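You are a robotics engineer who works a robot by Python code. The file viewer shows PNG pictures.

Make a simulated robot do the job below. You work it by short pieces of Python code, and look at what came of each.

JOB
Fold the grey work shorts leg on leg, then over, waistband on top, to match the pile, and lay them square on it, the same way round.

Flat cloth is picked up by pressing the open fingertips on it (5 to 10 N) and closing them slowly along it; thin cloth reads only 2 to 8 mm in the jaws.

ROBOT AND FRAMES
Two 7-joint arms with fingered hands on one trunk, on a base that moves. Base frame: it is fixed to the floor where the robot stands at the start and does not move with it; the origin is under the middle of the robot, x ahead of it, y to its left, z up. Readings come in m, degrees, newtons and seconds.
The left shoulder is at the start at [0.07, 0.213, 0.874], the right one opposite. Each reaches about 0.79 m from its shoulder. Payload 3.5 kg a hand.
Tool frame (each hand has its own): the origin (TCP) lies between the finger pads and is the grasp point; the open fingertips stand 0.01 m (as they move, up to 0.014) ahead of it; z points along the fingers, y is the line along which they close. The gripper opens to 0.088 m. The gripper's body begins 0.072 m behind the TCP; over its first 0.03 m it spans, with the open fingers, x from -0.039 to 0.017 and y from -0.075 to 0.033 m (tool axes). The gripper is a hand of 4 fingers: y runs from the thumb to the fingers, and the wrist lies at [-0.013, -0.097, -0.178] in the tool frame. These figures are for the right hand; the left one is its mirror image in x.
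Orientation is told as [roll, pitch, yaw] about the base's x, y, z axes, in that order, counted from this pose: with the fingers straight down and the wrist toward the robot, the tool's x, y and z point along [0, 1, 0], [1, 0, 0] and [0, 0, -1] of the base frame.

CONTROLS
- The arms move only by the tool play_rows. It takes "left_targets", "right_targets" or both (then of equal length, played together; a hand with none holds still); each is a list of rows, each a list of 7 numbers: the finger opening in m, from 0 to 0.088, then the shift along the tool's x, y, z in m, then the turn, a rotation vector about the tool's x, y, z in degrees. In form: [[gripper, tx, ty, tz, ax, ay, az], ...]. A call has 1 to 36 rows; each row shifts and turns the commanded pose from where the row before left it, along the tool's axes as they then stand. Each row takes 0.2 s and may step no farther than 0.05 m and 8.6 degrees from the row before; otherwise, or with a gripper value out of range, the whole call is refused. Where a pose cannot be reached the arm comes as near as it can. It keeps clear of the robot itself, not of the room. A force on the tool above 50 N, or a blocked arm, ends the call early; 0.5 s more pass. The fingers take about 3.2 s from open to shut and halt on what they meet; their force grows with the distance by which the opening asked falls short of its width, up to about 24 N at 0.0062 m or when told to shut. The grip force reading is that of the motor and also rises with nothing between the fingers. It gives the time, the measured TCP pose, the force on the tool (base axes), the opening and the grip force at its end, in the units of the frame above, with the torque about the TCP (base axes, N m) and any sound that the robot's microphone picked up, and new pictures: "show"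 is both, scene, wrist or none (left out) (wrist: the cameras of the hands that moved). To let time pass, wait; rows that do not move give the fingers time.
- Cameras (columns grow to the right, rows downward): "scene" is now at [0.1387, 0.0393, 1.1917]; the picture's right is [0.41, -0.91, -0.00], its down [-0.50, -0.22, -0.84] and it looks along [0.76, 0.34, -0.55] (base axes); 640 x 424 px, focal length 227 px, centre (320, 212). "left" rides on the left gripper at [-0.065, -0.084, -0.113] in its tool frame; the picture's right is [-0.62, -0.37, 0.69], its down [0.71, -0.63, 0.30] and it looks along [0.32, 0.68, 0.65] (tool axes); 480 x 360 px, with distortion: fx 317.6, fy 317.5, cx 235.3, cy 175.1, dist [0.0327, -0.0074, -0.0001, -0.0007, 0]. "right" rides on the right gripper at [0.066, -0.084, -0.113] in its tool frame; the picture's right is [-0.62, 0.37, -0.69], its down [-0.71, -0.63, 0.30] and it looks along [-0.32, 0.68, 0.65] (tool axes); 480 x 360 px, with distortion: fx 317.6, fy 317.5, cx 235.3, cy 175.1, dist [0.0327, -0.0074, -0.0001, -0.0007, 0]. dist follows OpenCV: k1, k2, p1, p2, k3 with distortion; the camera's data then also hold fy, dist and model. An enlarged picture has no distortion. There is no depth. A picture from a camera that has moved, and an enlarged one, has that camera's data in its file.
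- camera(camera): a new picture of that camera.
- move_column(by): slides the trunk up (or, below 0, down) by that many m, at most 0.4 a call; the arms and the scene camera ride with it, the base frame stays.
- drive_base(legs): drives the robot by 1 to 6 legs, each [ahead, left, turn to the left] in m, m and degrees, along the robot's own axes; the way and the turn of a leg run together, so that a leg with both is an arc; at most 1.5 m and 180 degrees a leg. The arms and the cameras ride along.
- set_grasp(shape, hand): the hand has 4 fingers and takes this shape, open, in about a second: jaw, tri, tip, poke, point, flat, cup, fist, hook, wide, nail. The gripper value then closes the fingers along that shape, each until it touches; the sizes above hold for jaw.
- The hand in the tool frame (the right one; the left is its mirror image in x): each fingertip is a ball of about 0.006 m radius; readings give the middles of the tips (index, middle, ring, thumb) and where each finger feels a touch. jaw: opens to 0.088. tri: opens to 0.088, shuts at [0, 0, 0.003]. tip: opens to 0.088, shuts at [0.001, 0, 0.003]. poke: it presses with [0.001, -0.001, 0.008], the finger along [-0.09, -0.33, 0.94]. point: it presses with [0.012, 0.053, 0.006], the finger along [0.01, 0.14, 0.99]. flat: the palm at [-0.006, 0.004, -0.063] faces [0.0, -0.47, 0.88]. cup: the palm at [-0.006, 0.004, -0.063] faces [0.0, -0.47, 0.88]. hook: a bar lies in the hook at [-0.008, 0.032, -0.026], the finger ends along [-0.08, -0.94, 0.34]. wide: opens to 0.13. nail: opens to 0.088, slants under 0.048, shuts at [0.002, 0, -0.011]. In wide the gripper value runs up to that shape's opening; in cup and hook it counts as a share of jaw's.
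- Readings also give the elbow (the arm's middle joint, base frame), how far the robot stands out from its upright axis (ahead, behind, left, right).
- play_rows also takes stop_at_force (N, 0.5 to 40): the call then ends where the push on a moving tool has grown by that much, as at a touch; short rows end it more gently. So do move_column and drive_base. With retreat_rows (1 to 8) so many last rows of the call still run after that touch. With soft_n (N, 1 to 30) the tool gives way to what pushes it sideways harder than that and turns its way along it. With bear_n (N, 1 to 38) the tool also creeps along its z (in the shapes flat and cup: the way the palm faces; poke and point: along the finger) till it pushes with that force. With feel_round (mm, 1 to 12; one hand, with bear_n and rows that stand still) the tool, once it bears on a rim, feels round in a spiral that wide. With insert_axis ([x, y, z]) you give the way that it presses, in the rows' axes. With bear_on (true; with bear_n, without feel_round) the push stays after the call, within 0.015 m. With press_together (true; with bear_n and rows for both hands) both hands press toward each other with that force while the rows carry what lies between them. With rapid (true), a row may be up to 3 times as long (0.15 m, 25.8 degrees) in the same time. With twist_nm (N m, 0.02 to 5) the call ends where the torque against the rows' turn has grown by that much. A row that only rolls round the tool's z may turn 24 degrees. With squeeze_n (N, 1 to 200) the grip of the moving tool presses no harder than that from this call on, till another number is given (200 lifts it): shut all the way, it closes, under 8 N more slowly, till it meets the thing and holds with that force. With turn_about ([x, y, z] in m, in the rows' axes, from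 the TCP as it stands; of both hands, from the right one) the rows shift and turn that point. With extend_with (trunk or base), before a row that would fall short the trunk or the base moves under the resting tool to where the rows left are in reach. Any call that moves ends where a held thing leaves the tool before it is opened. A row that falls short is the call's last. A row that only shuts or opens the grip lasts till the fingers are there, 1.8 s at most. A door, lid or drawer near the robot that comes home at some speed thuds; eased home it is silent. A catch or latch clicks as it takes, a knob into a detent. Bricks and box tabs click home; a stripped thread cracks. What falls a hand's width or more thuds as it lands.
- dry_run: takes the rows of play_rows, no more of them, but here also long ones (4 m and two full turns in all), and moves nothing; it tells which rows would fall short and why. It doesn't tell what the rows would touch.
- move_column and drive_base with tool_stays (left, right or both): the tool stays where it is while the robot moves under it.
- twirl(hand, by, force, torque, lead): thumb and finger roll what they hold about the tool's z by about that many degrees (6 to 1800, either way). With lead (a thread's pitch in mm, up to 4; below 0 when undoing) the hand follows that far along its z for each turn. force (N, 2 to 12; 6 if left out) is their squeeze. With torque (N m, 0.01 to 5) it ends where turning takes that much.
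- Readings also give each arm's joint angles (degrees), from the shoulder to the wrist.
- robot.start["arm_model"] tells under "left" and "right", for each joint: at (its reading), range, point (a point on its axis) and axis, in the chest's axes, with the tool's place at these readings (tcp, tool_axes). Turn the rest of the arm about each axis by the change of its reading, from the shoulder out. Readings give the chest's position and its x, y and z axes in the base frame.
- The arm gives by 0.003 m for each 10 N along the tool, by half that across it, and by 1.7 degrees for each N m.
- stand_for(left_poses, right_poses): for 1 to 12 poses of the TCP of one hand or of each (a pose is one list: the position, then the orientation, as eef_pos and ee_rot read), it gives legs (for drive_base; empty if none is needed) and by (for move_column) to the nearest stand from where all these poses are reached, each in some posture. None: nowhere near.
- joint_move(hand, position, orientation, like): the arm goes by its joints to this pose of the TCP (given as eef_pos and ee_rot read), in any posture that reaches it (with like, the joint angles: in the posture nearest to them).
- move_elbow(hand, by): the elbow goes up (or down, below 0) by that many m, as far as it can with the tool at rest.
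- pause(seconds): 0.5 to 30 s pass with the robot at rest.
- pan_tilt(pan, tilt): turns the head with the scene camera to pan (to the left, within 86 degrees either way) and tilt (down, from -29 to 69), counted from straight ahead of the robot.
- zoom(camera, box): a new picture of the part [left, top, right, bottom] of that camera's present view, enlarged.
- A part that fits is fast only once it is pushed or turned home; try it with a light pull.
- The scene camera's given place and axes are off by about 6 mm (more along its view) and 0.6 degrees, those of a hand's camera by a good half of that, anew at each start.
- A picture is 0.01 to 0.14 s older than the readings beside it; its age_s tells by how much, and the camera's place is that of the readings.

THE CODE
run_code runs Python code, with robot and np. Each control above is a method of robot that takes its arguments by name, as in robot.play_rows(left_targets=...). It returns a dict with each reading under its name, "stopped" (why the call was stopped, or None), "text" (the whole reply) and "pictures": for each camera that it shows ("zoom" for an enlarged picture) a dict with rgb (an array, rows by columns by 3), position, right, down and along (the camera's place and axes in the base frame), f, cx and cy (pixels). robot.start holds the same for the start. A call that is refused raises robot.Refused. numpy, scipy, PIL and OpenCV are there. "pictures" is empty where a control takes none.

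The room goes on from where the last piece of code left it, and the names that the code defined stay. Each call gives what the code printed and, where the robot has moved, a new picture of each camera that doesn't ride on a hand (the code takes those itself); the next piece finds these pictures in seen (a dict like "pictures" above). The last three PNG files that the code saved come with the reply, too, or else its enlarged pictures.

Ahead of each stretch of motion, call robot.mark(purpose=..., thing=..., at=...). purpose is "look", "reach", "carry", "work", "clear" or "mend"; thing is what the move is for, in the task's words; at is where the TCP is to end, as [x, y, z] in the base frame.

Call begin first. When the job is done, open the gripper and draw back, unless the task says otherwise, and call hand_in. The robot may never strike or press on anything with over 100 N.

Request:
begin()

```text
The code runs in /workdir/runs/start0.
time_s: 0.0
left_eef_pos: [0.4154, 0.3278, 1.062]
left_ee_rot: [0.2, 0.0, -0.3]
left_wrist_force: [0.0, 0.0, 0.0]
left_moment: [0.0, 0.0, 0.0]
left_gripper_width: 0.0876
left_finger_force: 0.0
left_shape: jaw
left_fingertips: [[-0.0046, 0.0488, 0.0017], [0.0098, 0.0503, 0.0032], [0.0229, 0.0498, 0.0003], [-0.0001, -0.0497, 0.0004]]
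left_joint angles: [169.9, -7.9, -62.1, 74.7, -83.8, -45.9, 31.0]
left_elbow: [0.135, 0.198, 1.1622]
right_eef_pos: [0.5567, -0.082, 1.0679]
right_ee_rot: [0.5, -0.2, 0.1]
right_wrist_force: [0.0, 0.0, 0.0]
right_moment: [0.0, 0.0, 0.0]
right_gripper_width: 0.0876
right_finger_force: 0.1
right_shape: jaw
right_fingertips: [[0.0044, 0.049, 0.0022], [-0.0096, 0.0497, 0.003], [-0.0232, 0.0498, -0.0003], [0.0003, -0.0503, 0.0006]]
right_joint angles: [157.9, -9.2, 21.4, 47.8, 39.2, -68.6, -18.3]
right_elbow: [0.2041, -0.1551, 1.1321]
trunk travel left (down, up): [-0.437, 0.403]
robot x, y, heading: [-0.0002, -0.0007, 0.0]
stands out: [0.62, 0.26, 0.43, 0.27]
chest position: [0.0022, 0.0008, 0.8734]
chest axes: [[1.0, 0.0, -0.0024], [0.0, 1.0, -0.0008], [0.0024, 0.0008, 1.0]]
head pan, tilt: [24.1, 33.2]
at 0 s; pictures: scene
```

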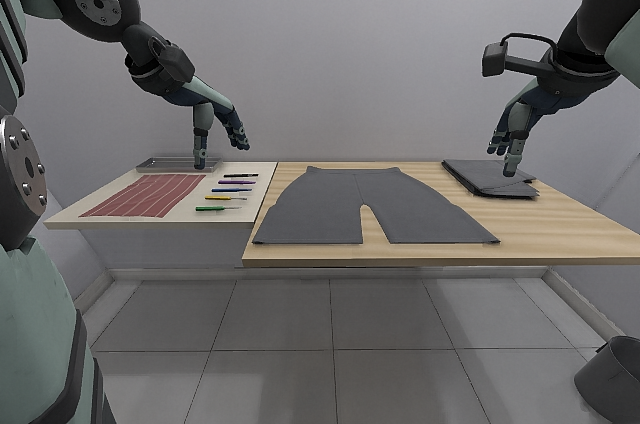

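```python
print(robot.start.keys())
p=robot.start['pictures']['scene']
for k,v in p.items():
    if k!='rgb': print(k,v)
print(robot.start['arm_model'])
from PIL import Image
def save(p,name,s=1):
    im=Image.fromarray(np.asarray(p['rgb']).astype(np.uint8))
    if s!=1: im=im.resize((int(im.width*s),int(im.height*s)),Image.LANCZOS)
    im.save(name)
z1=robot.zoom(camera='scene',box=[230,130,530,290])['pictures']['zoom']
z2=robot.zoom(camera='scene',box=[430,135,560,220])['pictures']['zoom']
save(z1,'z1.png');save(z2,'z2.png')
for z in (z1,z2):
    print({k:v for k,v in z.items() if k!='rgb'}, z['rgb'].shape)
```

```text
dict_keys(['stopped', 'text', 'time_s', 'left_eef_pos', 'left_ee_rot', 'left_wrist_force', 'left_moment', 'left_gripper_width', 'left_finger_force', 'left_shape', 'left_fingertips', 'left_joint angles', 'left_elbow', 'right_eef_pos', 'right_ee_rot', 'right_wrist_force', 'right_moment', 'right_gripper_width', 'right_finger_force', 'right_shape', 'right_fingertips', 'right_joint angles', 'right_elbow', 'trunk travel left (down, up)', 'robot x, y, heading', 'stands out', 'chest position', 'chest axes', 'head pan, tilt', 'pictures', 'arm_model'])
position [0.1387 0.0393 1.1917]
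right [ 4.082e-01 -9.129e-01 -2.000e-04]
down [-0.5021 -0.2242 -0.8353]
along [ 0.7625  0.341  -0.5499]
f 227.1
cx 320.0
cy 212.0
age_s 0.141
{'left': {'at': [169.87, -7.86, -62.09, 74.66, -83.83, -45.85, 31.0], 'range': [[-66.0, 170.0], [-23.0, 147.0], [-147.0, 147.0], [2.0, 144.0], [-84.0, 84.0], [-115.0, 115.0], [-172.0, 172.0]], 'point': [[0.0679, 0.1447, 0.0004], [0.0679, 0.2122, 0.0005], [0.0831, 0.2, 0.0869], [0.1325, 0.1969, 0.2895], [0.2467, 0.3654, 0.3818], [0.3124, 0.3384, 0.3685], [0.3458, 0.3384, 0.3247]], 'axis': [[0.0, -1.0, -0.0008], [-0.9848, -0.0001, 0.1736], [-0.1719, 0.1375, -0.9755], [-0.8592, 0.4635, 0.2168], [0.0383, -0.3642, 0.9305], [-0.4149, -0.8529, -0.3168], [-0.6057, -0.0009, 0.7957]], 'slides': [False, False, False, False, False, False, False], 'tcp': [0.4101, 0.3262, 0.1911], 'tool_axes': [[0.0059, 1.0, 0.0056], [1.0, -0.0059, 0.0049], [0.0049, 0.0056, -1.0]]}, 'right': {'at': [157.85, -9.18, 21.35, 47.76, 39.22, -68.61, -18.26], 'range': [[-66.0, 170.0], [-23.0, 147.0], [-147.0, 147.0], [2.0, 144.0], [-84.0, 84.0], [-115.0, 115.0], [-172.0, 172.0]], 'point': [[0.0679, -0.1461, 0.0002], [0.0679, -0.2136, 0.0002], [0.1006, -0.1995, 0.0812], [0.2014, -0.1563, 0.2586], [0.3861, -0.0772, 0.3564], [0.453, -0.0984, 0.3742], [0.4864, -0.0979, 0.3305]], 'axis': [[0.0, -1.0, -0.0008], [0.9271, 0.0003, -0.3747], [0.3699, 0.1588, 0.9154], [-0.3932, 0.9194, -0.0006], [0.2919, 0.1242, -0.9483], [-0.2467, -0.9482, -0.2001], [0.6088, 0.009, -0.7933]], 'slides': [False, False, False, False, False, False, False], 'tcp': [0.5514, -0.0838, 0.1973], 'tool_axes': [[-0.002, 0.9999, 0.0099], [1.0, 0.0019, 0.0088], [0.0088, 0.0099, -0.9999]]}}
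{'position': array([0.1387, 0.0393, 1.1917]), 'right': array([ 4.082e-01, -9.129e-01, -2.000e-04]), 'down': array([-0.5021, -0.2242, -0.8353]), 'along': array([ 0.7625,  0.341 , -0.5499]), 'f': 484.6, 'cx': 192.0, 'cy': 216.3, 'age_s': 0.141} (424, 640, 3)
{'position': array([0.1387, 0.0393, 1.1917]), 'right': array([ 4.082e-01, -9.129e-01, -2.000e-04]), 'down': array([-0.5021, -0.2242, -0.8353]), 'along': array([ 0.7625,  0.341 , -0.5499]), 'f': 1118.2, 'cx': -541.5, 'cy': 381.8, 'age_s': 0.141} (424, 640, 3)
at 0 s; pictures: z1.png, z2.png
```

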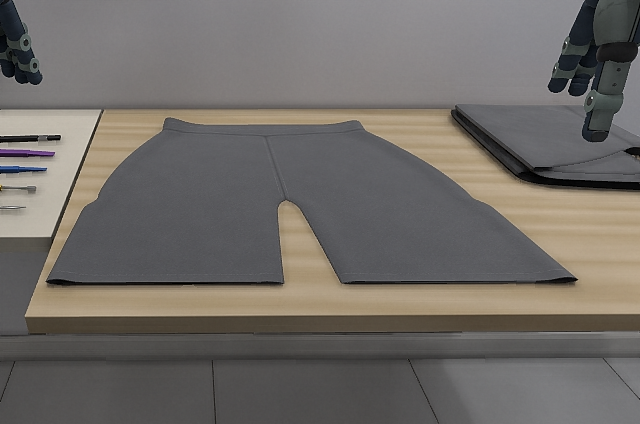

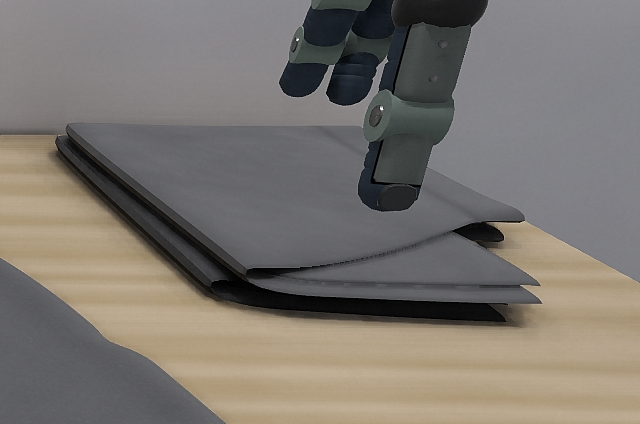

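```python
L0=robot.camera(camera='left')['pictures']['left']
R0=robot.camera(camera='right')['pictures']['right']
S0=robot.camera(camera='scene')['pictures']['scene']
save(L0,'l.png',2);save(R0,'r.png',2);save(S0,'s.png',2)
for z in (L0,R0,S0):
    print({k:v for k,v in z.items() if k!='rgb'}, z['rgb'].shape)
```

```text
{'position': array([0.3302, 0.2635, 1.1738]), 'right': array([-0.3731, -0.6147, -0.6949]), 'down': array([-0.6271,  0.7191, -0.2994]), 'along': array([ 0.6837,  0.324 , -0.6538]), 'f': 317.6, 'cx': 235.3, 'cy': 175.1, 'fy': 317.5, 'dist': array([ 0.0327, -0.0074, -0.0001, -0.0007,  0.    ]), 'model': 'radial', 'age_s': 0.124} (360, 480, 3)
{'position': array([ 0.4717, -0.0178,  1.1815]), 'right': array([ 0.369 , -0.6254,  0.6876]), 'down': array([-0.6277, -0.7133, -0.3119]), 'along': array([ 0.6855, -0.3165, -0.6556]), 'f': 317.6, 'cx': 235.3, 'cy': 175.1, 'fy': 317.5, 'dist': array([ 0.0327, -0.0074, -0.0001, -0.0007,  0.    ]), 'model': 'radial', 'age_s': 0.116} (360, 480, 3)
{'position': array([0.1387, 0.0393, 1.1917]), 'right': array([ 4.082e-01, -9.129e-01, -2.000e-04]), 'down': array([-0.5021, -0.2242, -0.8353]), 'along': array([ 0.7625,  0.341 , -0.5499]), 'f': 227.1, 'cx': 320.0, 'cy': 212.0, 'age_s': 0.141} (424, 640, 3)
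at 0 s; pictures: l.png, r.png, s.png
```

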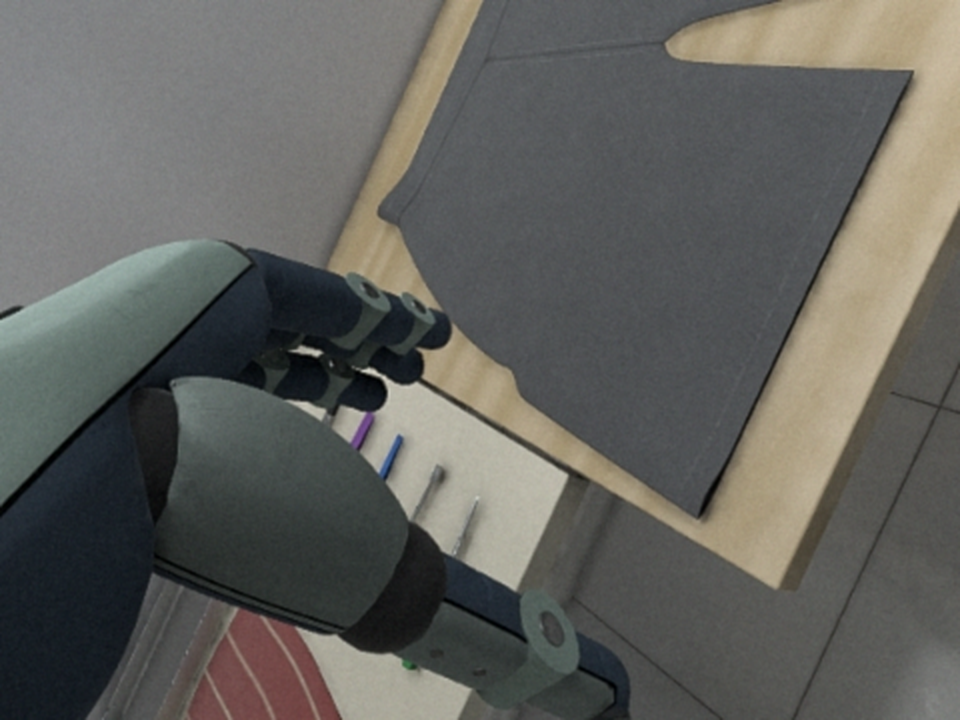

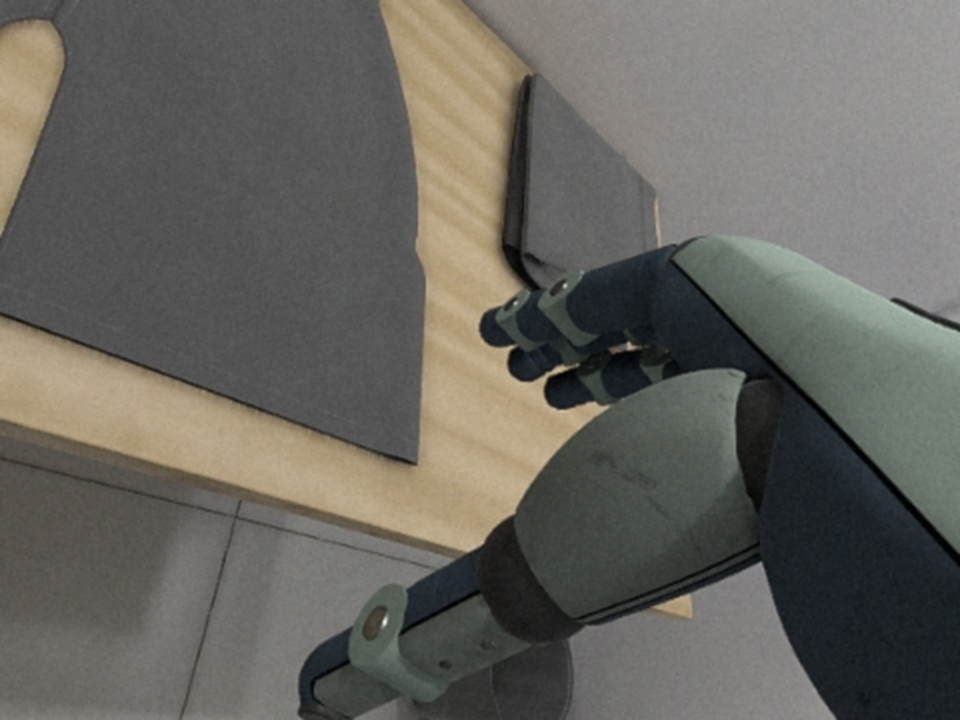

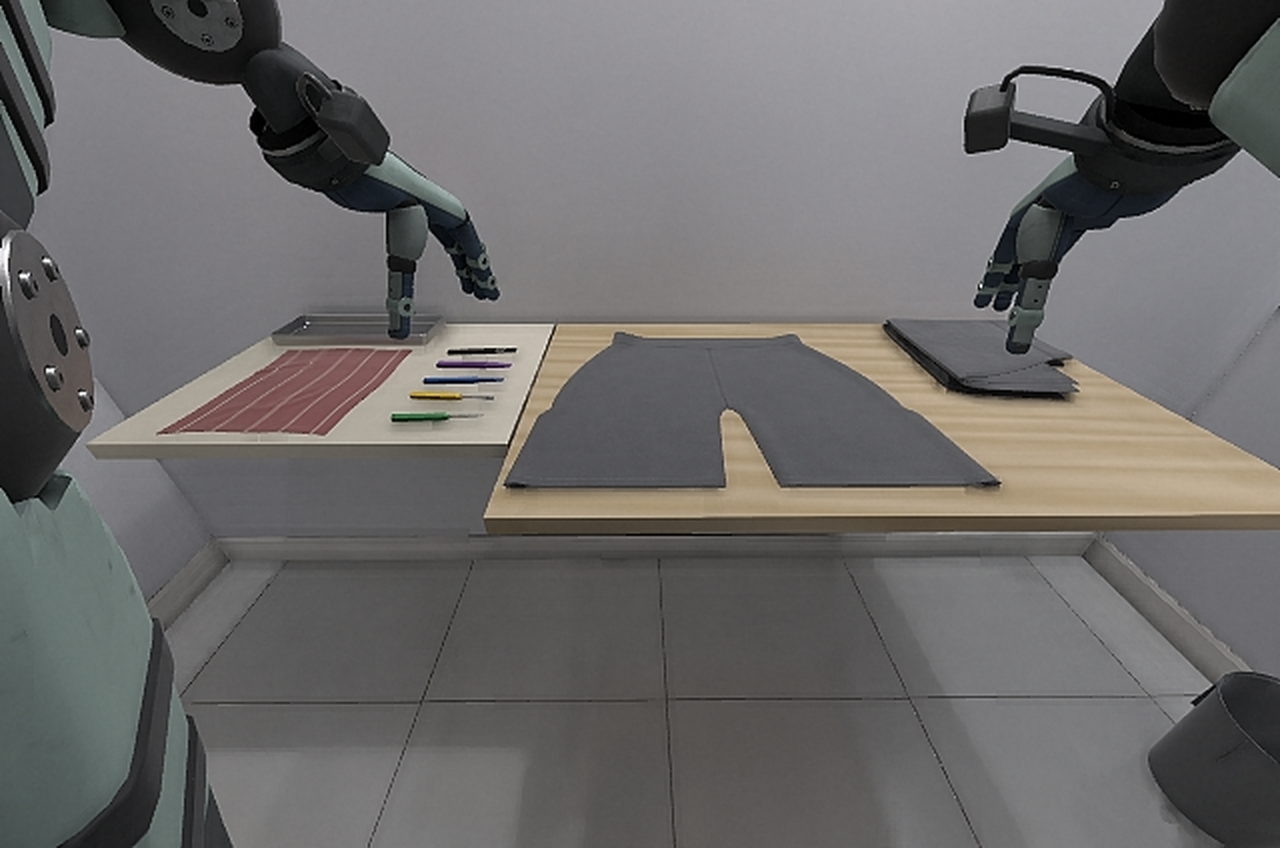

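```python
import cv2
def ray(p,u,v):
    if 'dist' in p and p.get('dist') is not None:
        K=np.array([[p['f'],0,p['cx']],[0,p['fy'],p['cy']],[0,0,1]])
        x,y=cv2.undistortPoints(np.array([[[u,v]]],float),K,np.array(p['dist'],float))[0,0]
    else:
        x,y=(u-p['cx'])/p['f'],(v-p['cy'])/p['f']
    d=x*np.array(p['right'])+y*np.array(p['down'])+np.array(p['along'])
    return np.array(p['position'],float),d/np.linalg.norm(d)
def tri(*obs):
    A=np.zeros((3,3));b=np.zeros(3);rs=[]
    for p,u,v in obs:
        o,d=ray(p,u,v);M=np.eye(3)-np.outer(d,d);A+=M;b+=M@o;rs.append((o,M))
    x=np.linalg.solve(A,b)
    return x.round(4),[round(float(np.linalg.norm(M@(x-o))),4) for o,M in rs]
def onz(p,u,v,z):
    o,d=ray(p,u,v);return o+d*(z-o[2])/d[2]
def proj(p,X):
    X=np.asarray(X,float)-np.array(p['position'])
    zz=X@np.array(p['along']);x=X@np.array(p['right'])/zz;y=X@np.array(p['down'])/zz
    if 'dist' in p and p.get('dist') is not None:
        k1,k2,p1,p2,k3=p['dist'];r2=x*x+y*y;c=1+k1*r2+k2*r2*r2+k3*r2**3
        xd=x*c+2*p1*x*y+p2*(r2+2*x*x);yd=y*c+p1*(r2+2*y*y)+2*p2*x*y
        u=p['f']*xd+p['cx'];v=p['fy']*yd+p['cy'];bad=(zz<=0.01)|(r2>2)
    else:
        u=p['f']*x+p['cx'];v=p['f']*y+p['cy'];bad=zz<=0.01
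    return np.where(bad,-1e4,u),np.where(bad,-1e4,v)
print('crotch',tri((z1,287,200),(L0,332.5,22.5),(R0,25.5,10.5)))
print('LO',tri((z1,47,281),(L0,350,257.5)))
print('LI',tri((z1,283,283),(L0,456,35.5)))
print('tabl',tri((z1,26,317),(L0,390,294)))
print('RO',tri((z1,577,279),(R0,208.5,231.5)))
print('WL',tri((z1,166,118),(L0,189,105)))
print('pile far left',tri((z2,68,125),(R0,268,36.5)))
print('pile near left',tri((z2,247,270),(R0,263,129)))
```

```text
crotch (array([0.7728, 0.1614, 0.8076]), [0.003, 0.0024, 0.0023])
LO (array([0.4698, 0.3717, 0.8134]), [0.0035, 0.0035])
LI (array([0.5811, 0.1178, 0.8121]), [0.0021, 0.0021])
tabl (array([0.4198, 0.3645, 0.8023]), [0.0026, 0.0026])
RO (array([ 0.7348, -0.2043,  0.8085]), [0.0026, 0.0026])
WL (array([0.9057, 0.4331, 0.8495]), [0.0042, 0.0042])
pile far left (array([ 1.2617, -0.0711,  0.8254]), [0.0032, 0.0032])
pile near left (array([ 0.9731, -0.1784,  0.8392]), [0.0053, 0.0053])
at 0 s; pictures: none, as the robot has not moved
```

```python
TH=np.radians(24.1)
U=np.array([np.cos(TH),np.sin(TH),0]);V=np.array([-np.sin(TH),np.cos(TH),0]);Z=np.array([0,0,1.])
def T(X): X=np.asarray(X,float); return np.array([X@U,X@V,X[2]])
def B(u,v,z): return u*U+v*V+z*Z
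def top(p,z,u0=0.45,u1=1.25,v0=-1.05,v1=0.3,res=0.0012,name='top.png',grid=0.1,marks=()):
    us=np.arange(u1,u0,-res);vs=np.arange(v1,v0,-res)
    VV,UU=np.meshgrid(vs,us)
    X=UU[...,None]*U+VV[...,None]*V+z*Z
    a,b=proj(p,X)
    im=cv2.remap(np.asarray(p['rgb']).astype(np.uint8),a.astype(np.float32),b.astype(np.float32),cv2.INTER_CUBIC)
    im=np.ascontiguousarray(im)
    ov=im.copy()
    if grid:
        for u in np.arange(np.ceil(u0/grid)*grid,u1,grid):
            r=int(round((u1-u)/res));cv2.line(ov,(0,r),(im.shape[1],r),(0,255,255),1);cv2.putText(im,'%.2f'%u,(2,r-2),0,0.4,(255,0,0),1);cv2.putText(ov,'%.2f'%u,(2,r-2),0,0.4,(255,0,0),1)
        for v in np.arange(np.ceil(v0/grid)*grid,v1,grid):
            c=int(round((v1-v)/res));cv2.line(ov,(c,0),(c,im.shape[0]),(0,255,255),1);cv2.putText(im,'%.2f'%v,(c+2,12),0,0.4,(255,0,0),1);cv2.putText(ov,'%.2f'%v,(c+2,12),0,0.4,(255,0,0),1)
        im=cv2.addWeighted(im,0.75,ov,0.25,0)
    for (u,v) in marks:
        cv2.circle(im,(int(round((v1-v)/res)),int(round((u1-u)/res))),3,(255,0,0),-1)
    if name: Image.fromarray(im).save(name)
    return im
z3=robot.zoom(camera='scene',box=[230,60,640,332])['pictures']['zoom']
top(z3,0.807)
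z4=robot.zoom(camera='right',box=[240,25,360,175])['pictures']['zoom']
save(z4,'z4.png',1.5)
for n,(a,b) in dict(WL=(166,118),WR=(360,121),LO=(47,281),LI=(283,283),RI=(343,282),RO=(577,279),cr=(287,200),tabNL=(26,317),tabFL=(103,110)).items():
    print(n,T(onz(z1,a,b,0.808)).round(3))
```

```text
WL [1.098 0.033 0.808]
WR [ 1.081 -0.366  0.808]
LO [0.585 0.153 0.808]
LI [ 0.581 -0.129  0.808]
RI [ 0.583 -0.201  0.808]
RO [ 0.588 -0.484  0.808]
cr [ 0.77  -0.165  0.808]
tabNL [0.525 0.161 0.808]
tabFL [1.143 0.171 0.808]
at 0 s; pictures: top.png, z4.png
```

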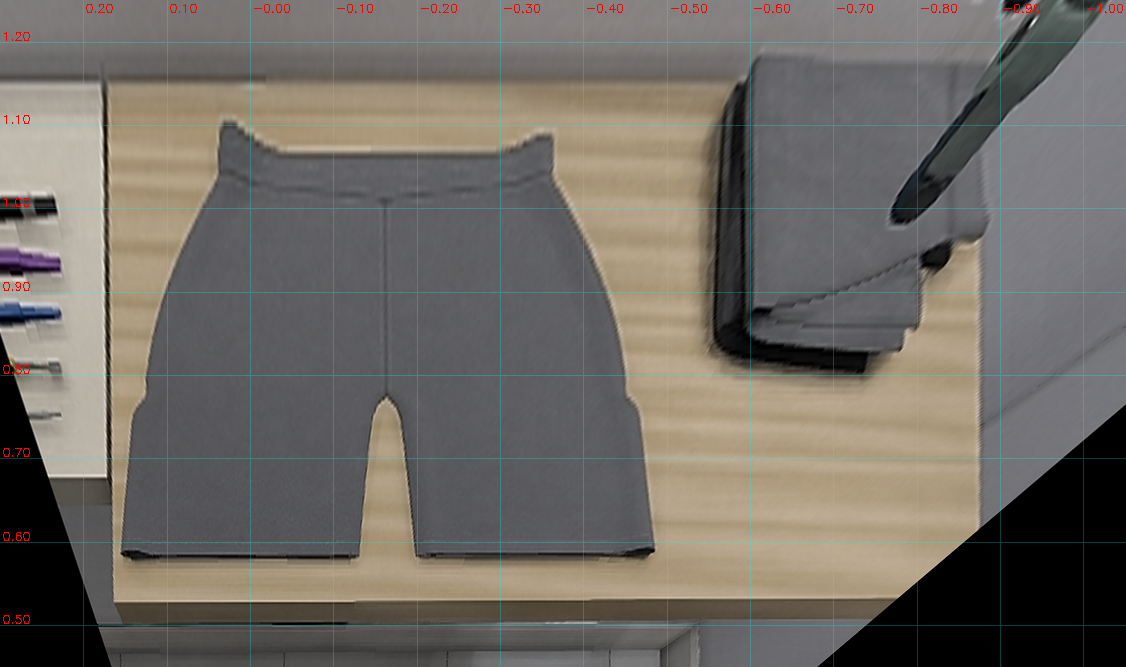

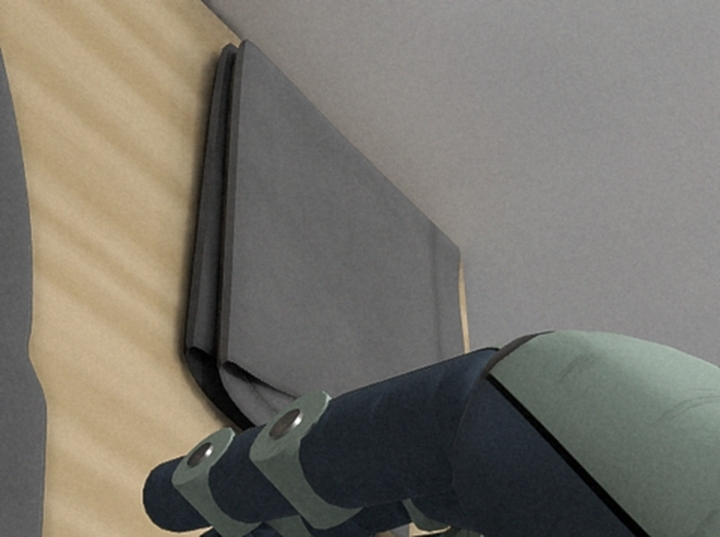

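```python
a=robot.zoom(camera='scene',box=[245,210,345,276])['pictures']['zoom']
b=robot.zoom(camera='scene',box=[300,140,410,212])['pictures']['zoom']
c=robot.zoom(camera='left',box=[320,190,420,265])['pictures']['zoom']
d=robot.zoom(camera='left',box=[175,60,275,135])['pictures']['zoom']
e=robot.zoom(camera='right',box=[130,170,230,245])['pictures']['zoom']
def bright(p,g=1.8): return np.clip(np.asarray(p['rgb']).astype(float)*g,0,255).astype(np.uint8)
Image.fromarray(np.vstack([bright(a),bright(b)])).save('a.png')
Image.fromarray(np.hstack([bright(c),bright(d)])).save('b.png')
Image.fromarray(bright(z2,2.0)).resize((1280,848),Image.LANCZOS).save('c.png')
```

```text
at 0 s; pictures: a.png, b.png, c.png
```

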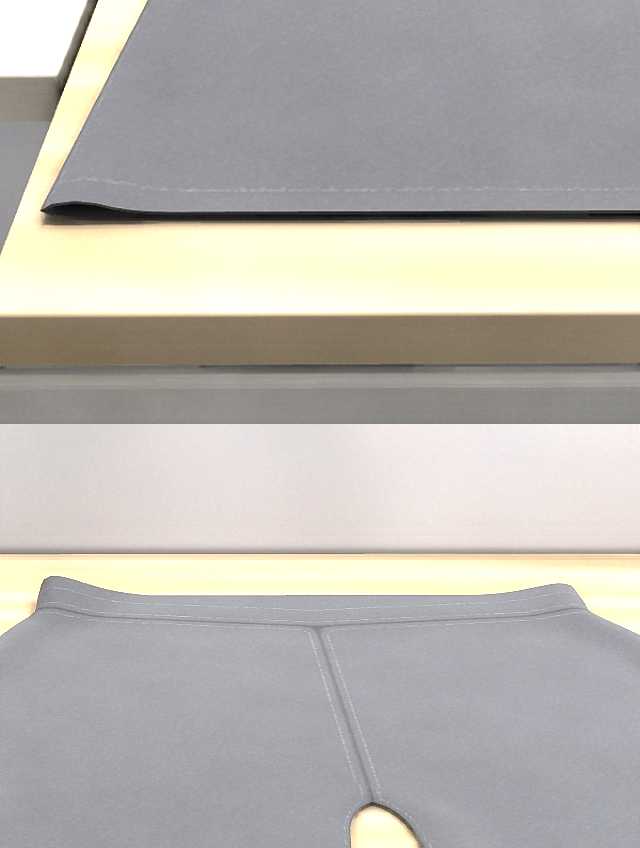

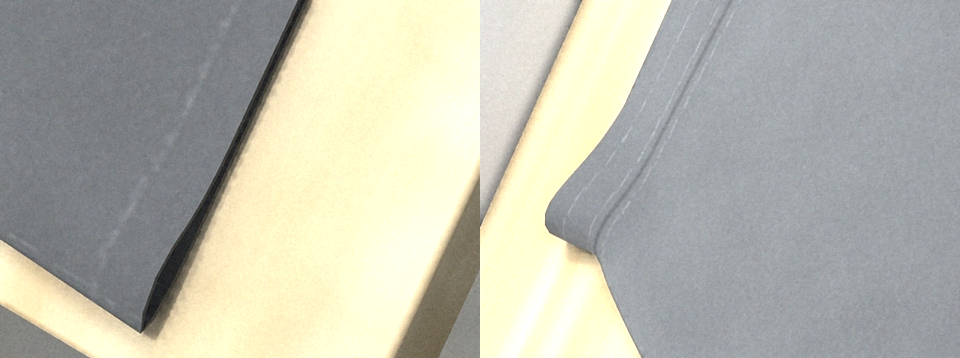

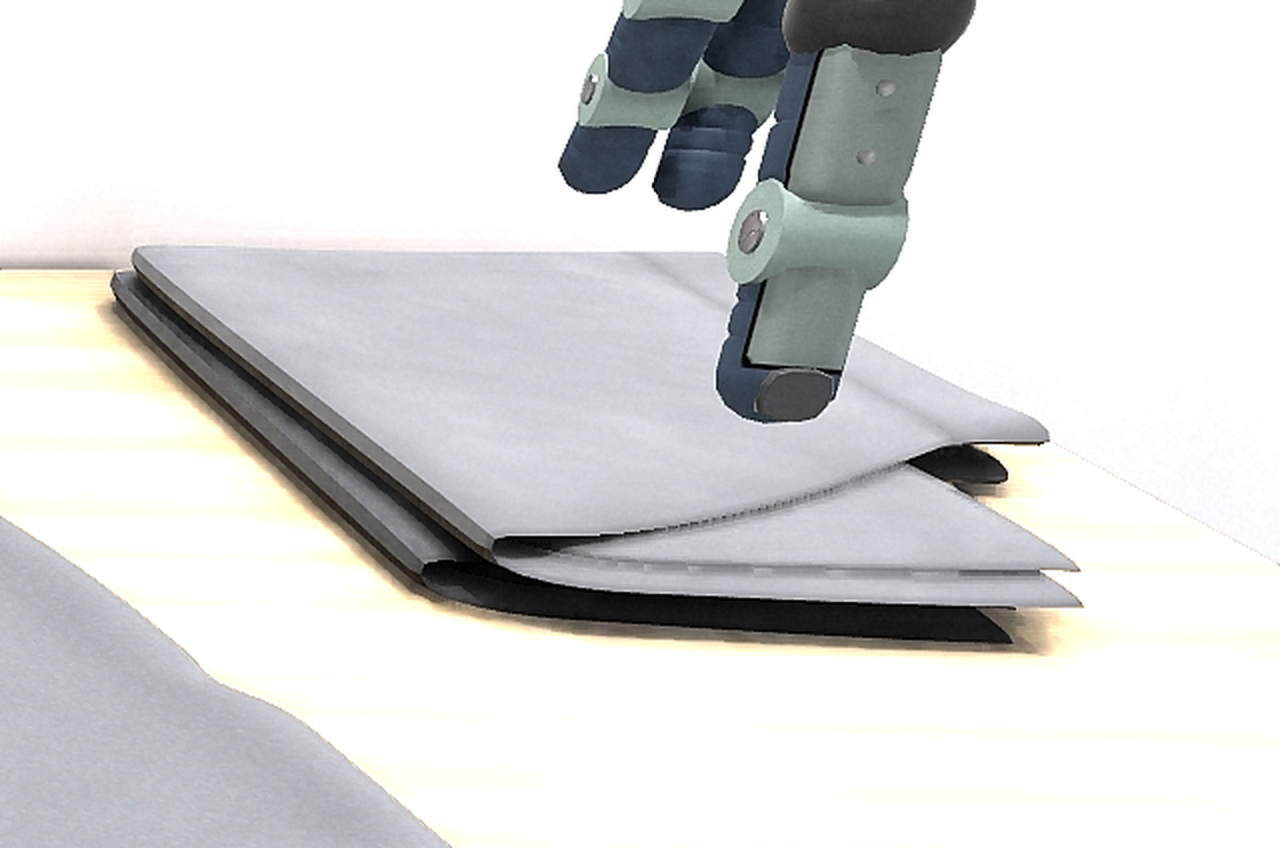

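```python
from scipy.spatial.transform import Rotation as Rot
from scipy.optimize import least_squares
AM=robot.start['arm_model']
R00=np.array([[0,1,0],[1,0,0],[0,0,-1.]]).T
def rpy2R(rpy): return Rot.from_euler('xyz',rpy,degrees=True).as_matrix()@R00
def R2rpy(R): return Rot.from_matrix(R@R00.T).as_euler('xyz',degrees=True)
def rod(a,t):
    K=np.array([[0,-a[2],a[1]],[a[2],0,-a[0]],[-a[1],a[0],0]]);return np.eye(3)+np.sin(t)*K+(1-np.cos(t))*K@K
MD={}
for h in AM:
    m=AM[h];ax=np.array(m['axis']);ax/=np.linalg.norm(ax,axis=1)[:,None]
    MD[h]=dict(at=np.array(m['at']),rg=np.array(m['range']),pt=np.array(m['point']),ax=ax,tcp=np.array(m['tcp']),R=Rot.from_matrix(np.array(m['tool_axes']).T).as_matrix())
def fk(h,q,full=False):
    m=MD[h];R=np.eye(3);t=np.zeros(3);pts=[];axs=[]
    for i in range(7):
        pts.append(R@m['pt'][i]+t);axs.append(R@m['ax'][i])
        Ri=rod(m['ax'][i],np.radians(q[i]-m['at'][i]));ti=m['pt'][i]-Ri@m['pt'][i]
        t=R@ti+t;R=R@Ri
    if full: return R@m['tcp']+t,R@m['R'],np.array(pts),np.array(axs)
    return R@m['tcp']+t,R@m['R']
def ik(h,p,R,q0,iters=60,marg=3):
    m=MD[h];q=np.array(q0,float);lo=m['rg'][:,0]+marg;hi=m['rg'][:,1]-marg;q=np.clip(q,lo,hi)
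    for it in range(iters):
        pp,RR,pts,axs=fk(h,q,True)
        e=np.r_[p-pp,0.2*Rot.from_matrix(R@RR.T).as_rotvec()]
        if np.linalg.norm(e)<2e-4:break
        J=np.vstack([np.cross(axs,pp-pts).T,0.2*axs.T]);free=np.ones(7,bool)
        for k in range(3):
            Jf=J*free;dq=np.degrees(Jf.T@np.linalg.solve(Jf@Jf.T+2e-4*np.eye(6),e))
            blk=((q<=lo+1e-6)&(dq<0))|((q>=hi-1e-6)&(dq>0))
            if not (blk&free).any():break
            free&=~blk
        s=np.abs(dq).max()
        if s>15:dq*=15/s
        q=np.clip(q+dq,lo,hi)
    pp,RR=fk(h,q);e=np.r_[p-pp,0.2*Rot.from_matrix(R@RR.T).as_rotvec()]
    return q,np.linalg.norm(e)
for h in MD:
    p_,R_,pts,axs=fk(h,np.zeros(7),True)
    print(h,p_.round(3));print(R_.T.round(2));print(pts.round(3));print(axs.round(2))
print(R2rpy(np.array(robot.start['chest axes']).T@MD['left']['R']))
# what does the robot itself propose?
def pose(u,v,z,yaw,roll=0,pitch=0): return list(B(u,v,z))+[roll,pitch,yaw+24.1]
for yawL,yawR in [(0,0),(-45,0),(-90,90),(-90,0),(-45,45)]:
    r=robot.stand_for(left_poses=[pose(1.04,-0.34,0.815,yawL),pose(1.04,0.01,0.825,yawL),pose(1.04,-0.165,0.99,yawL)],right_poses=[pose(0.62,-0.46,0.815,yawR),pose(0.62,0.13,0.825,yawR),pose(0.62,-0.165,1.1,yawR)])
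    print(yawL,yawR,r['text'] if r else None)
```

```text
left [ 0.04   0.2   -0.789]
[[-0.   1.   0. ]
 [ 0.8  0.  -0.6]
 [-0.6  0.  -0.8]]
[[ 0.068  0.145  0.   ]
 [ 0.068  0.212  0.   ]
 [ 0.068  0.212 -0.088]
 [ 0.04   0.212 -0.295]
 [ 0.069  0.213 -0.516]
 [ 0.069  0.213 -0.589]
 [ 0.07   0.213 -0.644]]
[[ 0. -1. -0.]
 [ 1.  0.  0.]
 [-0. -0.  1.]
 [ 0.  1.  0.]
 [ 1. -0.  0.]
 [-0. -1. -0.]
 [-0. -0.  1.]]
right [ 0.04  -0.2   -0.789]
[[-0.   1.   0. ]
 [ 0.8  0.  -0.6]
 [-0.6  0.  -0.8]]
[[ 0.068 -0.146  0.   ]
 [ 0.068 -0.214  0.   ]
 [ 0.068 -0.213 -0.088]
 [ 0.04  -0.213 -0.295]
 [ 0.069 -0.213 -0.516]
 [ 0.069 -0.213 -0.589]
 [ 0.069 -0.213 -0.644]]
[[ 0. -1. -0.]
 [-1.  0. -0.]
 [ 0.  0. -1.]
 [ 0.  1.  0.]
 [-1. -0. -0.]
 [ 0. -1. -0.]
 [ 0.  0. -1.]]
[ 0.27502659 -0.14255512 -0.33864998]
0 0 legs: None
by: None
-45 0 legs: None
by: None
-90 90 legs: None
by: None
-90 0 legs: None
by: None
-45 45 legs: None
by: None
at 0 s; pictures: scene
```

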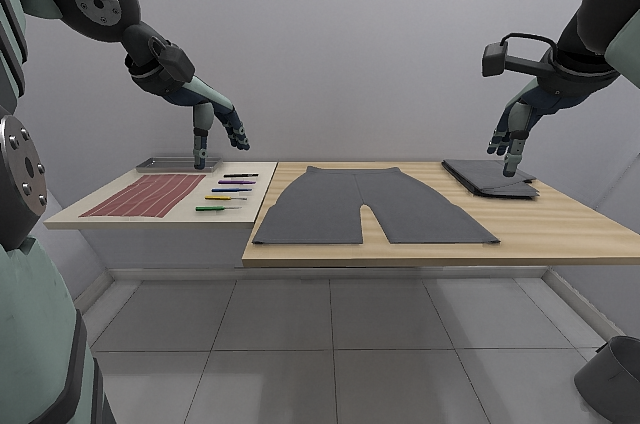

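```python
def standinfo(r,cur=(0,0,0)):
    if r.get('legs') is None: return None
    x,y,h=cur
    for a,l,t in r['legs']:
        # arc leg
        th=np.radians(h);tt=np.radians(t)
        x+=a*np.cos(th+tt/2)-l*np.sin(th+tt/2);y+=a*np.sin(th+tt/2)+l*np.cos(th+tt/2);h+=t
    return r['legs'],r['by'],T([x,y,0])[:2].round(3),round(h-24.1,1)
for u in [0.9,0.95,1.0,1.05,1.1]:
    r=robot.stand_for(left_poses=[pose(u,-0.165,0.815,0)])
    print('L',u,standinfo(r))
for u in [0.8,0.85,0.9,0.95,1.0,1.05]:
    r=robot.stand_for(left_poses=[pose(u,0.0,0.83,0)],right_poses=[pose(u,-0.3,0.83,0)])
    print('LR',u,standinfo(r))
print(r['text'])
```

```text
L 0.9 ([[0.3, 0.0, 0.0]], 0.0, array([ 0.274, -0.122]), -24.1)
L 0.95 ([[0.3, 0.0, 0.0]], 0.1, array([ 0.274, -0.122]), -24.1)
L 1.0 ([[0.375, 0.0, 0.0]], 0.0, array([ 0.342, -0.153]), -24.1)
L 1.05 ([[0.375, -0.075, 0.0], [0.0, 0.0, -15.0]], 0.0, array([ 0.312, -0.222]), -39.1)
L 1.1 ([[0.45, 0.0, 0.0]], 0.2, array([ 0.411, -0.184]), -24.1)
LR 0.8 ([[0.3, 0.0, 0.0]], 0.0, array([ 0.274, -0.122]), -24.1)
LR 0.85 ([[0.3, 0.15, 0.0]], 0.0, array([0.335, 0.014]), -24.1)
LR 0.9 ([[0.3, 0.15, 0.0], [0.0, 0.0, 15.0]], 0.0, array([0.335, 0.014]), -9.1)
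LR 0.95 ([[0.375, 0.075, 0.0], [0.0, 0.0, 15.0]], 0.1, array([ 0.373, -0.085]), -9.1)
LR 1.0 ([[0.45, 0.15, 0.0]], 0.2, array([ 0.472, -0.047]), -24.1)
LR 1.05 ([[0.525, 0.075, 0.0]], 0.2, array([ 0.51 , -0.146]), -24.1)
legs: [[0.525, 0.075, 0.0]]
by: 0.2
at 0 s; pictures: scene
```

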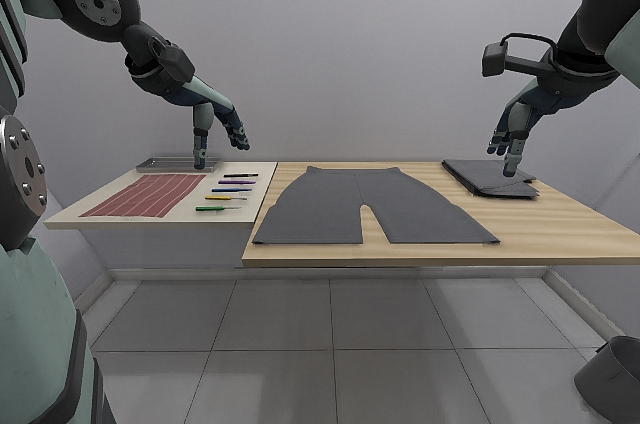

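```python
robot.mark(purpose='look',thing='table edge and own body')
r=robot.pan_tilt(pan=0,tilt=64)
S1=r['pictures']['scene'];print({k:v for k,v in S1.items() if k!='rgb'})
save(S1,'s.png',2)
print(r['text'])
for n,(a,b) in dict(bin=(600,400),cornerR=(545,278),cornerL=(108,279),wallR=(610,340)).items(): print(n,T(onz(S0,a,b,0)).round(3))
```

```text
{'position': array([1.1720e-01, 1.1000e-03, 1.1481e+00]), 'right': array([ 1.7e-03, -1.0e+00,  8.0e-04]), 'down': array([-0.9003, -0.0019, -0.4352]), 'along': array([ 0.4352,  0.    , -0.9003]), 'f': 227.1, 'cx': 320.0, 'cy': 212.0, 'age_s': 0.139}
time_s: 1.4
left_eef_pos: [0.4156, 0.3283, 1.0622]
left_ee_rot: [0.2, 0.1, -0.3]
left_wrist_force: [-0.1, -0.1, 0.1]
left_moment: [0.01, 0.0, 0.0]
left_gripper_width: 0.0876
left_finger_force: 0.0
left_shape: jaw
left_fingertips: [[-0.0046, 0.0488, 0.0017], [0.0098, 0.0503, 0.0032], [0.0229, 0.0498, 0.0003], [-0.0001, -0.0497, 0.0004]]
left_joint angles: [169.8, -7.6, -62.0, 74.4, -83.9, -46.0, 31.2]
left_elbow: [0.1362, 0.1991, 1.1621]
right_eef_pos: [0.557, -0.0821, 1.0676]
right_ee_rot: [0.4, -0.2, 0.1]
right_wrist_force: [0.0, 0.0, 0.2]
right_moment: [0.0, 0.02, -0.01]
right_gripper_width: 0.0877
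right_finger_force: 0.2
right_shape: jaw
right_fingertips: [[0.0044, 0.049, 0.0022], [-0.0096, 0.0497, 0.003], [-0.0232, 0.0498, -0.0003], [0.0003, -0.0503, 0.0006]]
right_joint angles: [157.7, -9.3, 21.2, 47.6, 39.1, -68.7, -18.3]
right_elbow: [0.2051, -0.1549, 1.131]
trunk travel left (down, up): [-0.437, 0.403]
robot x, y, heading: [-0.0002, -0.0007, 0.0]
stands out: [0.62, 0.26, 0.43, 0.27]
chest position: [0.0022, 0.0008, 0.8734]
chest axes: [[1.0, 0.0, -0.0024], [0.0, 1.0, -0.0008], [0.0024, 0.0008, 1.0]]
head pan, tilt: [0.1, 64.1]
bin [ 0.507 -1.204  0.   ]
cornerR [ 1.158 -1.51   0.   ]
cornerL [1.15  1.377 0.   ]
wallR [ 0.756 -1.511  0.   ]
at 1 s; pictures: scene, s.png
```

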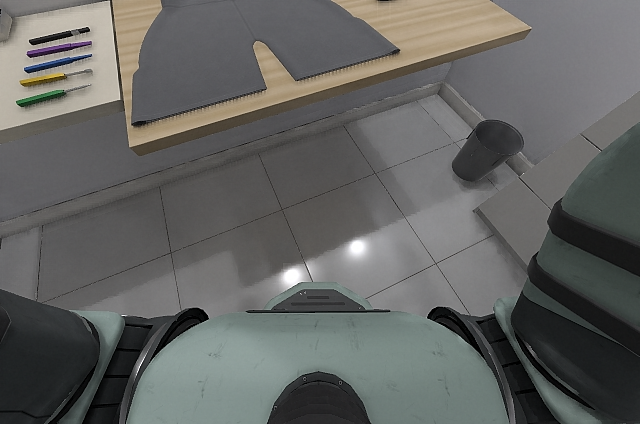

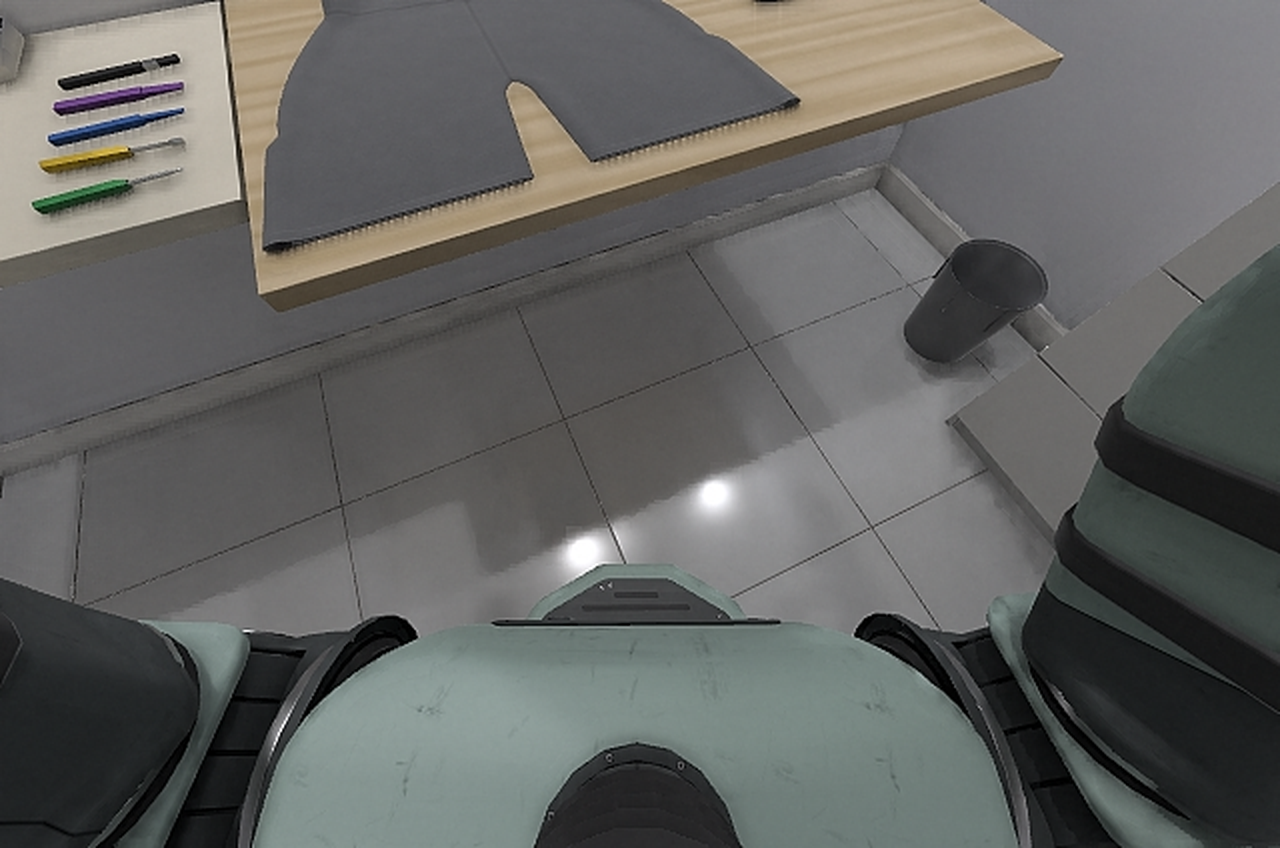

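```python
ST=r
print('cab corner',T(onz(S1,474,210,0)).round(3),'bin base',T(onz(S1,470,168,0)).round(3))
print('table NR',tri((S1,531,28),(R0,345.5,298.5)), T(onz(S1,531,28,0.805)).round(3),T(onz(S1,129,146,0.805)).round(3))
def Rz(a): return Rot.from_euler('z',a,degrees=True).as_matrix()
RT=Rz(24.1)
def HR(yaw,tx=0,ty=0):
    "tool orientation in table frame: yaw, then turn about tool x, then tool y"
    return Rz(yaw)@R00@Rot.from_euler('x',tx,degrees=True).as_matrix()@Rot.from_euler('y',ty,degrees=True).as_matrix()
def rel(stand,p,R):
    ub,vb,hd,cz=stand;Rb=Rz(hd)
    return Rb.T@(np.array(p)-np.array([ub,vb,cz]))-np.array([0.002,0,0]),Rb.T@R
def mkrows(p0,R0_,poses,gs):
    rows=[];p=np.array(p0,float);R=R0_
    for (pp,RR),g in zip(poses,gs):
        rows.append([float(g)]+[float(x) for x in R.T@(pp-p)]+[float(x) for x in Rot.from_matrix(R.T@RR).as_rotvec(degrees=True)]);p=pp;R=RR
    return rows
def cur(h,s=None):
    s=s or ST;return np.array(s[h+'_eef_pos']),rpy2R(s[h+'_ee_rot'])
def virt(stand,p,R):
    pr,Rr=rel(stand,p,R);return pr+np.array(ST['chest position']),Rr
def vdry(stand,L=None,Rr=None):
    kw={}
    for h,ps in (('left',L),('right',Rr)):
        if ps: kw[h+'_targets']=mkrows(*cur(h),[virt(stand,*x) for x in ps],[0.06]*len(ps))
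    return robot.dry_run(**kw)
stand=(0.335,-0.33,-22,1.12)
d=vdry(stand,[((0.95,-0.2,1.0),HR(-60)),((1.04,-0.34,0.87),HR(-90)),((1.04,-0.34,0.815),HR(-90))],[((0.7,-0.55,1.0),HR(45)),((0.62,-0.455,0.87),HR(90)),((0.62,-0.455,0.815),HR(90))])
print({k:v for k,v in d.items() if k!='pictures'})
```

```text
cab corner [ 0.272 -1.073  0.   ] bin base [ 0.513 -1.246  0.   ]
table NR (array([ 0.8942, -0.6162,  0.783 ]), [0.001, 0.001]) [ 0.538 -0.877  0.805] [0.541 0.168 0.805]
{'stopped': None, 'text': 'every row is in reach\nleft fingertips at the last pose, as now bent (base frame): [[0.671, 0.207, 0.567], [0.684, 0.212, 0.566], [0.697, 0.217, 0.569], [0.639, 0.301, 0.568]]\nright fingertips at the last pose, as now bent (base frame): [[0.287, 0.035, 0.567], [0.3, 0.041, 0.566], [0.313, 0.047, 0.569], [0.329, -0.055, 0.568]]', 'every row is in reach': '', 'left fingertips at the last pose, as now bent (base frame)': [[0.671, 0.207, 0.567], [0.684, 0.212, 0.566], [0.697, 0.217, 0.569], [0.639, 0.301, 0.568]], 'right fingertips at the last pose, as now bent (base frame)': [[0.287, 0.035, 0.567], [0.3, 0.041, 0.566], [0.313, 0.047, 0.569], [0.329, -0.055, 0.568]]}
at 1 s; pictures: scene
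```

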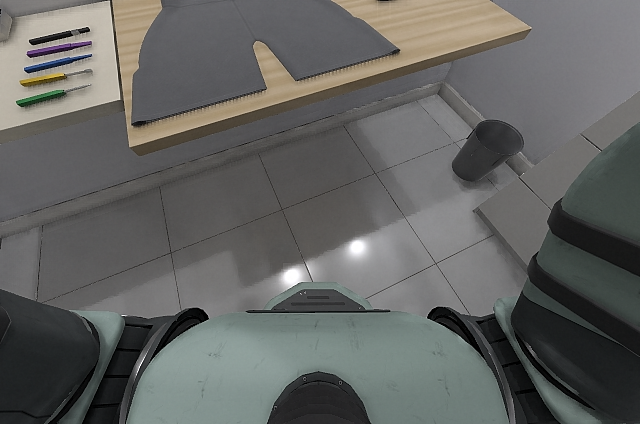

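```python
def vdry2(seq):
    "seq: list of (stand,(pL,RL),(pR,RR))"
    kw={}
    for h,i in (('left',1),('right',2)):
        if seq[0][i] is None: continue
        kw[h+'_targets']=mkrows(*cur(h),[virt(s[0],*s[i]) for s in seq],[0.03]*len(seq))
    t=robot.dry_run(**kw)['text']
    return '\n'.join(l for l in t.split('\n') if 'fingertips' not in l)
ZT=0.805
for cz in (1.08,1.14,1.2):
  for sP,sQ in [((0.345,-0.33,-22),(0.345,-0.03,-22)),((0.345,-0.33,-22),(0.36,0.0,-10))]:
    A=sP+(cz,);Q=sQ+(cz,)
    seq=[(A,((0.95,-0.2,1.0),HR(-60)),((0.7,-0.55,1.0),HR(45))),
     (A,((1.035,-0.34,0.87),HR(-90)),((0.62,-0.455,0.87),HR(90))),
     (A,((1.035,-0.34,0.815),HR(-90)),((0.62,-0.455,0.815),HR(90))),
     (A,((1.035,-0.25,0.9),HR(-90)),((0.62,-0.32,0.96),HR(90))),
     (A,((1.035,-0.165,0.95),HR(-90)),((0.62,-0.165,1.05),HR(90))),
     (Q,((1.035,-0.165,0.95),HR(-90)),((0.62,-0.165,1.05),HR(90))),
     (Q,((1.035,-0.08,0.9),HR(-90,10)),((0.62,-0.01,0.96),HR(90,-10))),
     (Q,((1.035,-0.02,0.83),HR(-90,20)),((0.62,0.1,0.83),HR(90,-20))),
     (Q,((1.035,0.04,0.86),HR(-90,20)),((0.62,0.16,0.86),HR(90,-20)))]
    print(cz,sP,sQ,vdry2(seq))
print(HR(-90,20)[:,2],HR(90,-20)[:,2])
```

```text
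1.08 (0.345, -0.33, -22) (0.345, -0.03, -22) left hand would fall short: row 5, 6 (row 5: the arm would meet the robot's body; short by 0.009 m and 0.0 degrees; another posture of the arm reaches the last pose; with extend_with the robot looks for a place from which the rows are in reach)
right hand would fall short: row 5, 6 (row 5: the arm would meet the other arm; short by 0.049 m and 0.0 degrees; another posture of the arm reaches the last pose; with extend_with the robot looks for a place from which the rows are in reach)
1.08 (0.345, -0.33, -22) (0.36, 0.0, -10) left hand would fall short: row 5, 6, 7, 8, 9 (row 5: the arm would meet the robot's body; short by 0.009 m and 0.0 degrees; no clear posture reaches the last pose from here; it does with the base 0.1 m ahead and 0.0 to the left; it does with the tool turned by [2.0, -14.0, -5.0] degrees about the base axes; with extend_with the robot looks for a place from which the rows are in reach)
right hand would fall short: row 5, 6 (row 5: the arm would meet the other arm; short by 0.049 m and 0.0 degrees; another posture of the arm reaches the last pose; with extend_with the robot looks for a place from which the rows are in reach)
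1.14 (0.345, -0.33, -22) (0.345, -0.03, -22) left hand would fall short: row 6 (row 6: the arm is stretched; short by 0.008 m and 0.0 degrees; another posture of the arm reaches the last pose; with extend_with the robot looks for a place from which the rows are in reach)
right hand would fall short: row 5 (row 5: the arm would meet the robot's body; short by 0.021 m and 0.0 degrees; another posture of the arm reaches the last pose; with extend_with the robot looks for a place from which the rows are in reach)
1.14 (0.345, -0.33, -22) (0.36, 0.0, -10) left hand would fall short: row 6, 7, 8, 9 (row 6: the arm is stretched; short by 0.1 m and 2.0 degrees; no clear posture reaches the last pose from here; it does with the base 0.1 m ahead and 0.0 to the left; it does with the tool turned by [5.0, -28.0, -10.0] degrees about the base axes; with extend_with the robot looks for a place from which the rows are in reach)
right hand would fall short: row 5 (row 5: the arm would meet the robot's body; short by 0.021 m and 0.0 degrees; another posture of the arm reaches the last pose; with extend_with the robot looks for a place from which the rows are in reach)
1.2 (0.345, -0.33, -22) (0.345, -0.03, -22) left hand would fall short: row 3, 6, 7, 8 (row 3: the arm is stretched; short by 0.023 m and 0.0 degrees; another posture of the arm reaches the last pose; with extend_with the robot looks for a place from which the rows are in reach)
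1.2 (0.345, -0.33, -22) (0.36, 0.0, -10) left hand would fall short: row 3, 6, 7, 8, 9 (row 3: the arm is stretched; short by 0.023 m and 0.0 degrees; no clear posture reaches the last pose from here; it does with the base 0.1 m ahead and 0.0 to the left; it does with the tool turned by [5.0, -28.0, -10.0] degrees about the base axes; with extend_with the robot looks for a place from which the rows are in reach)
[-7.59437276e-17  3.42020143e-01 -9.39692621e-01] [ 7.59437276e-17  3.42020143e-01 -9.39692621e-01]
at 1 s; pictures: scene
```

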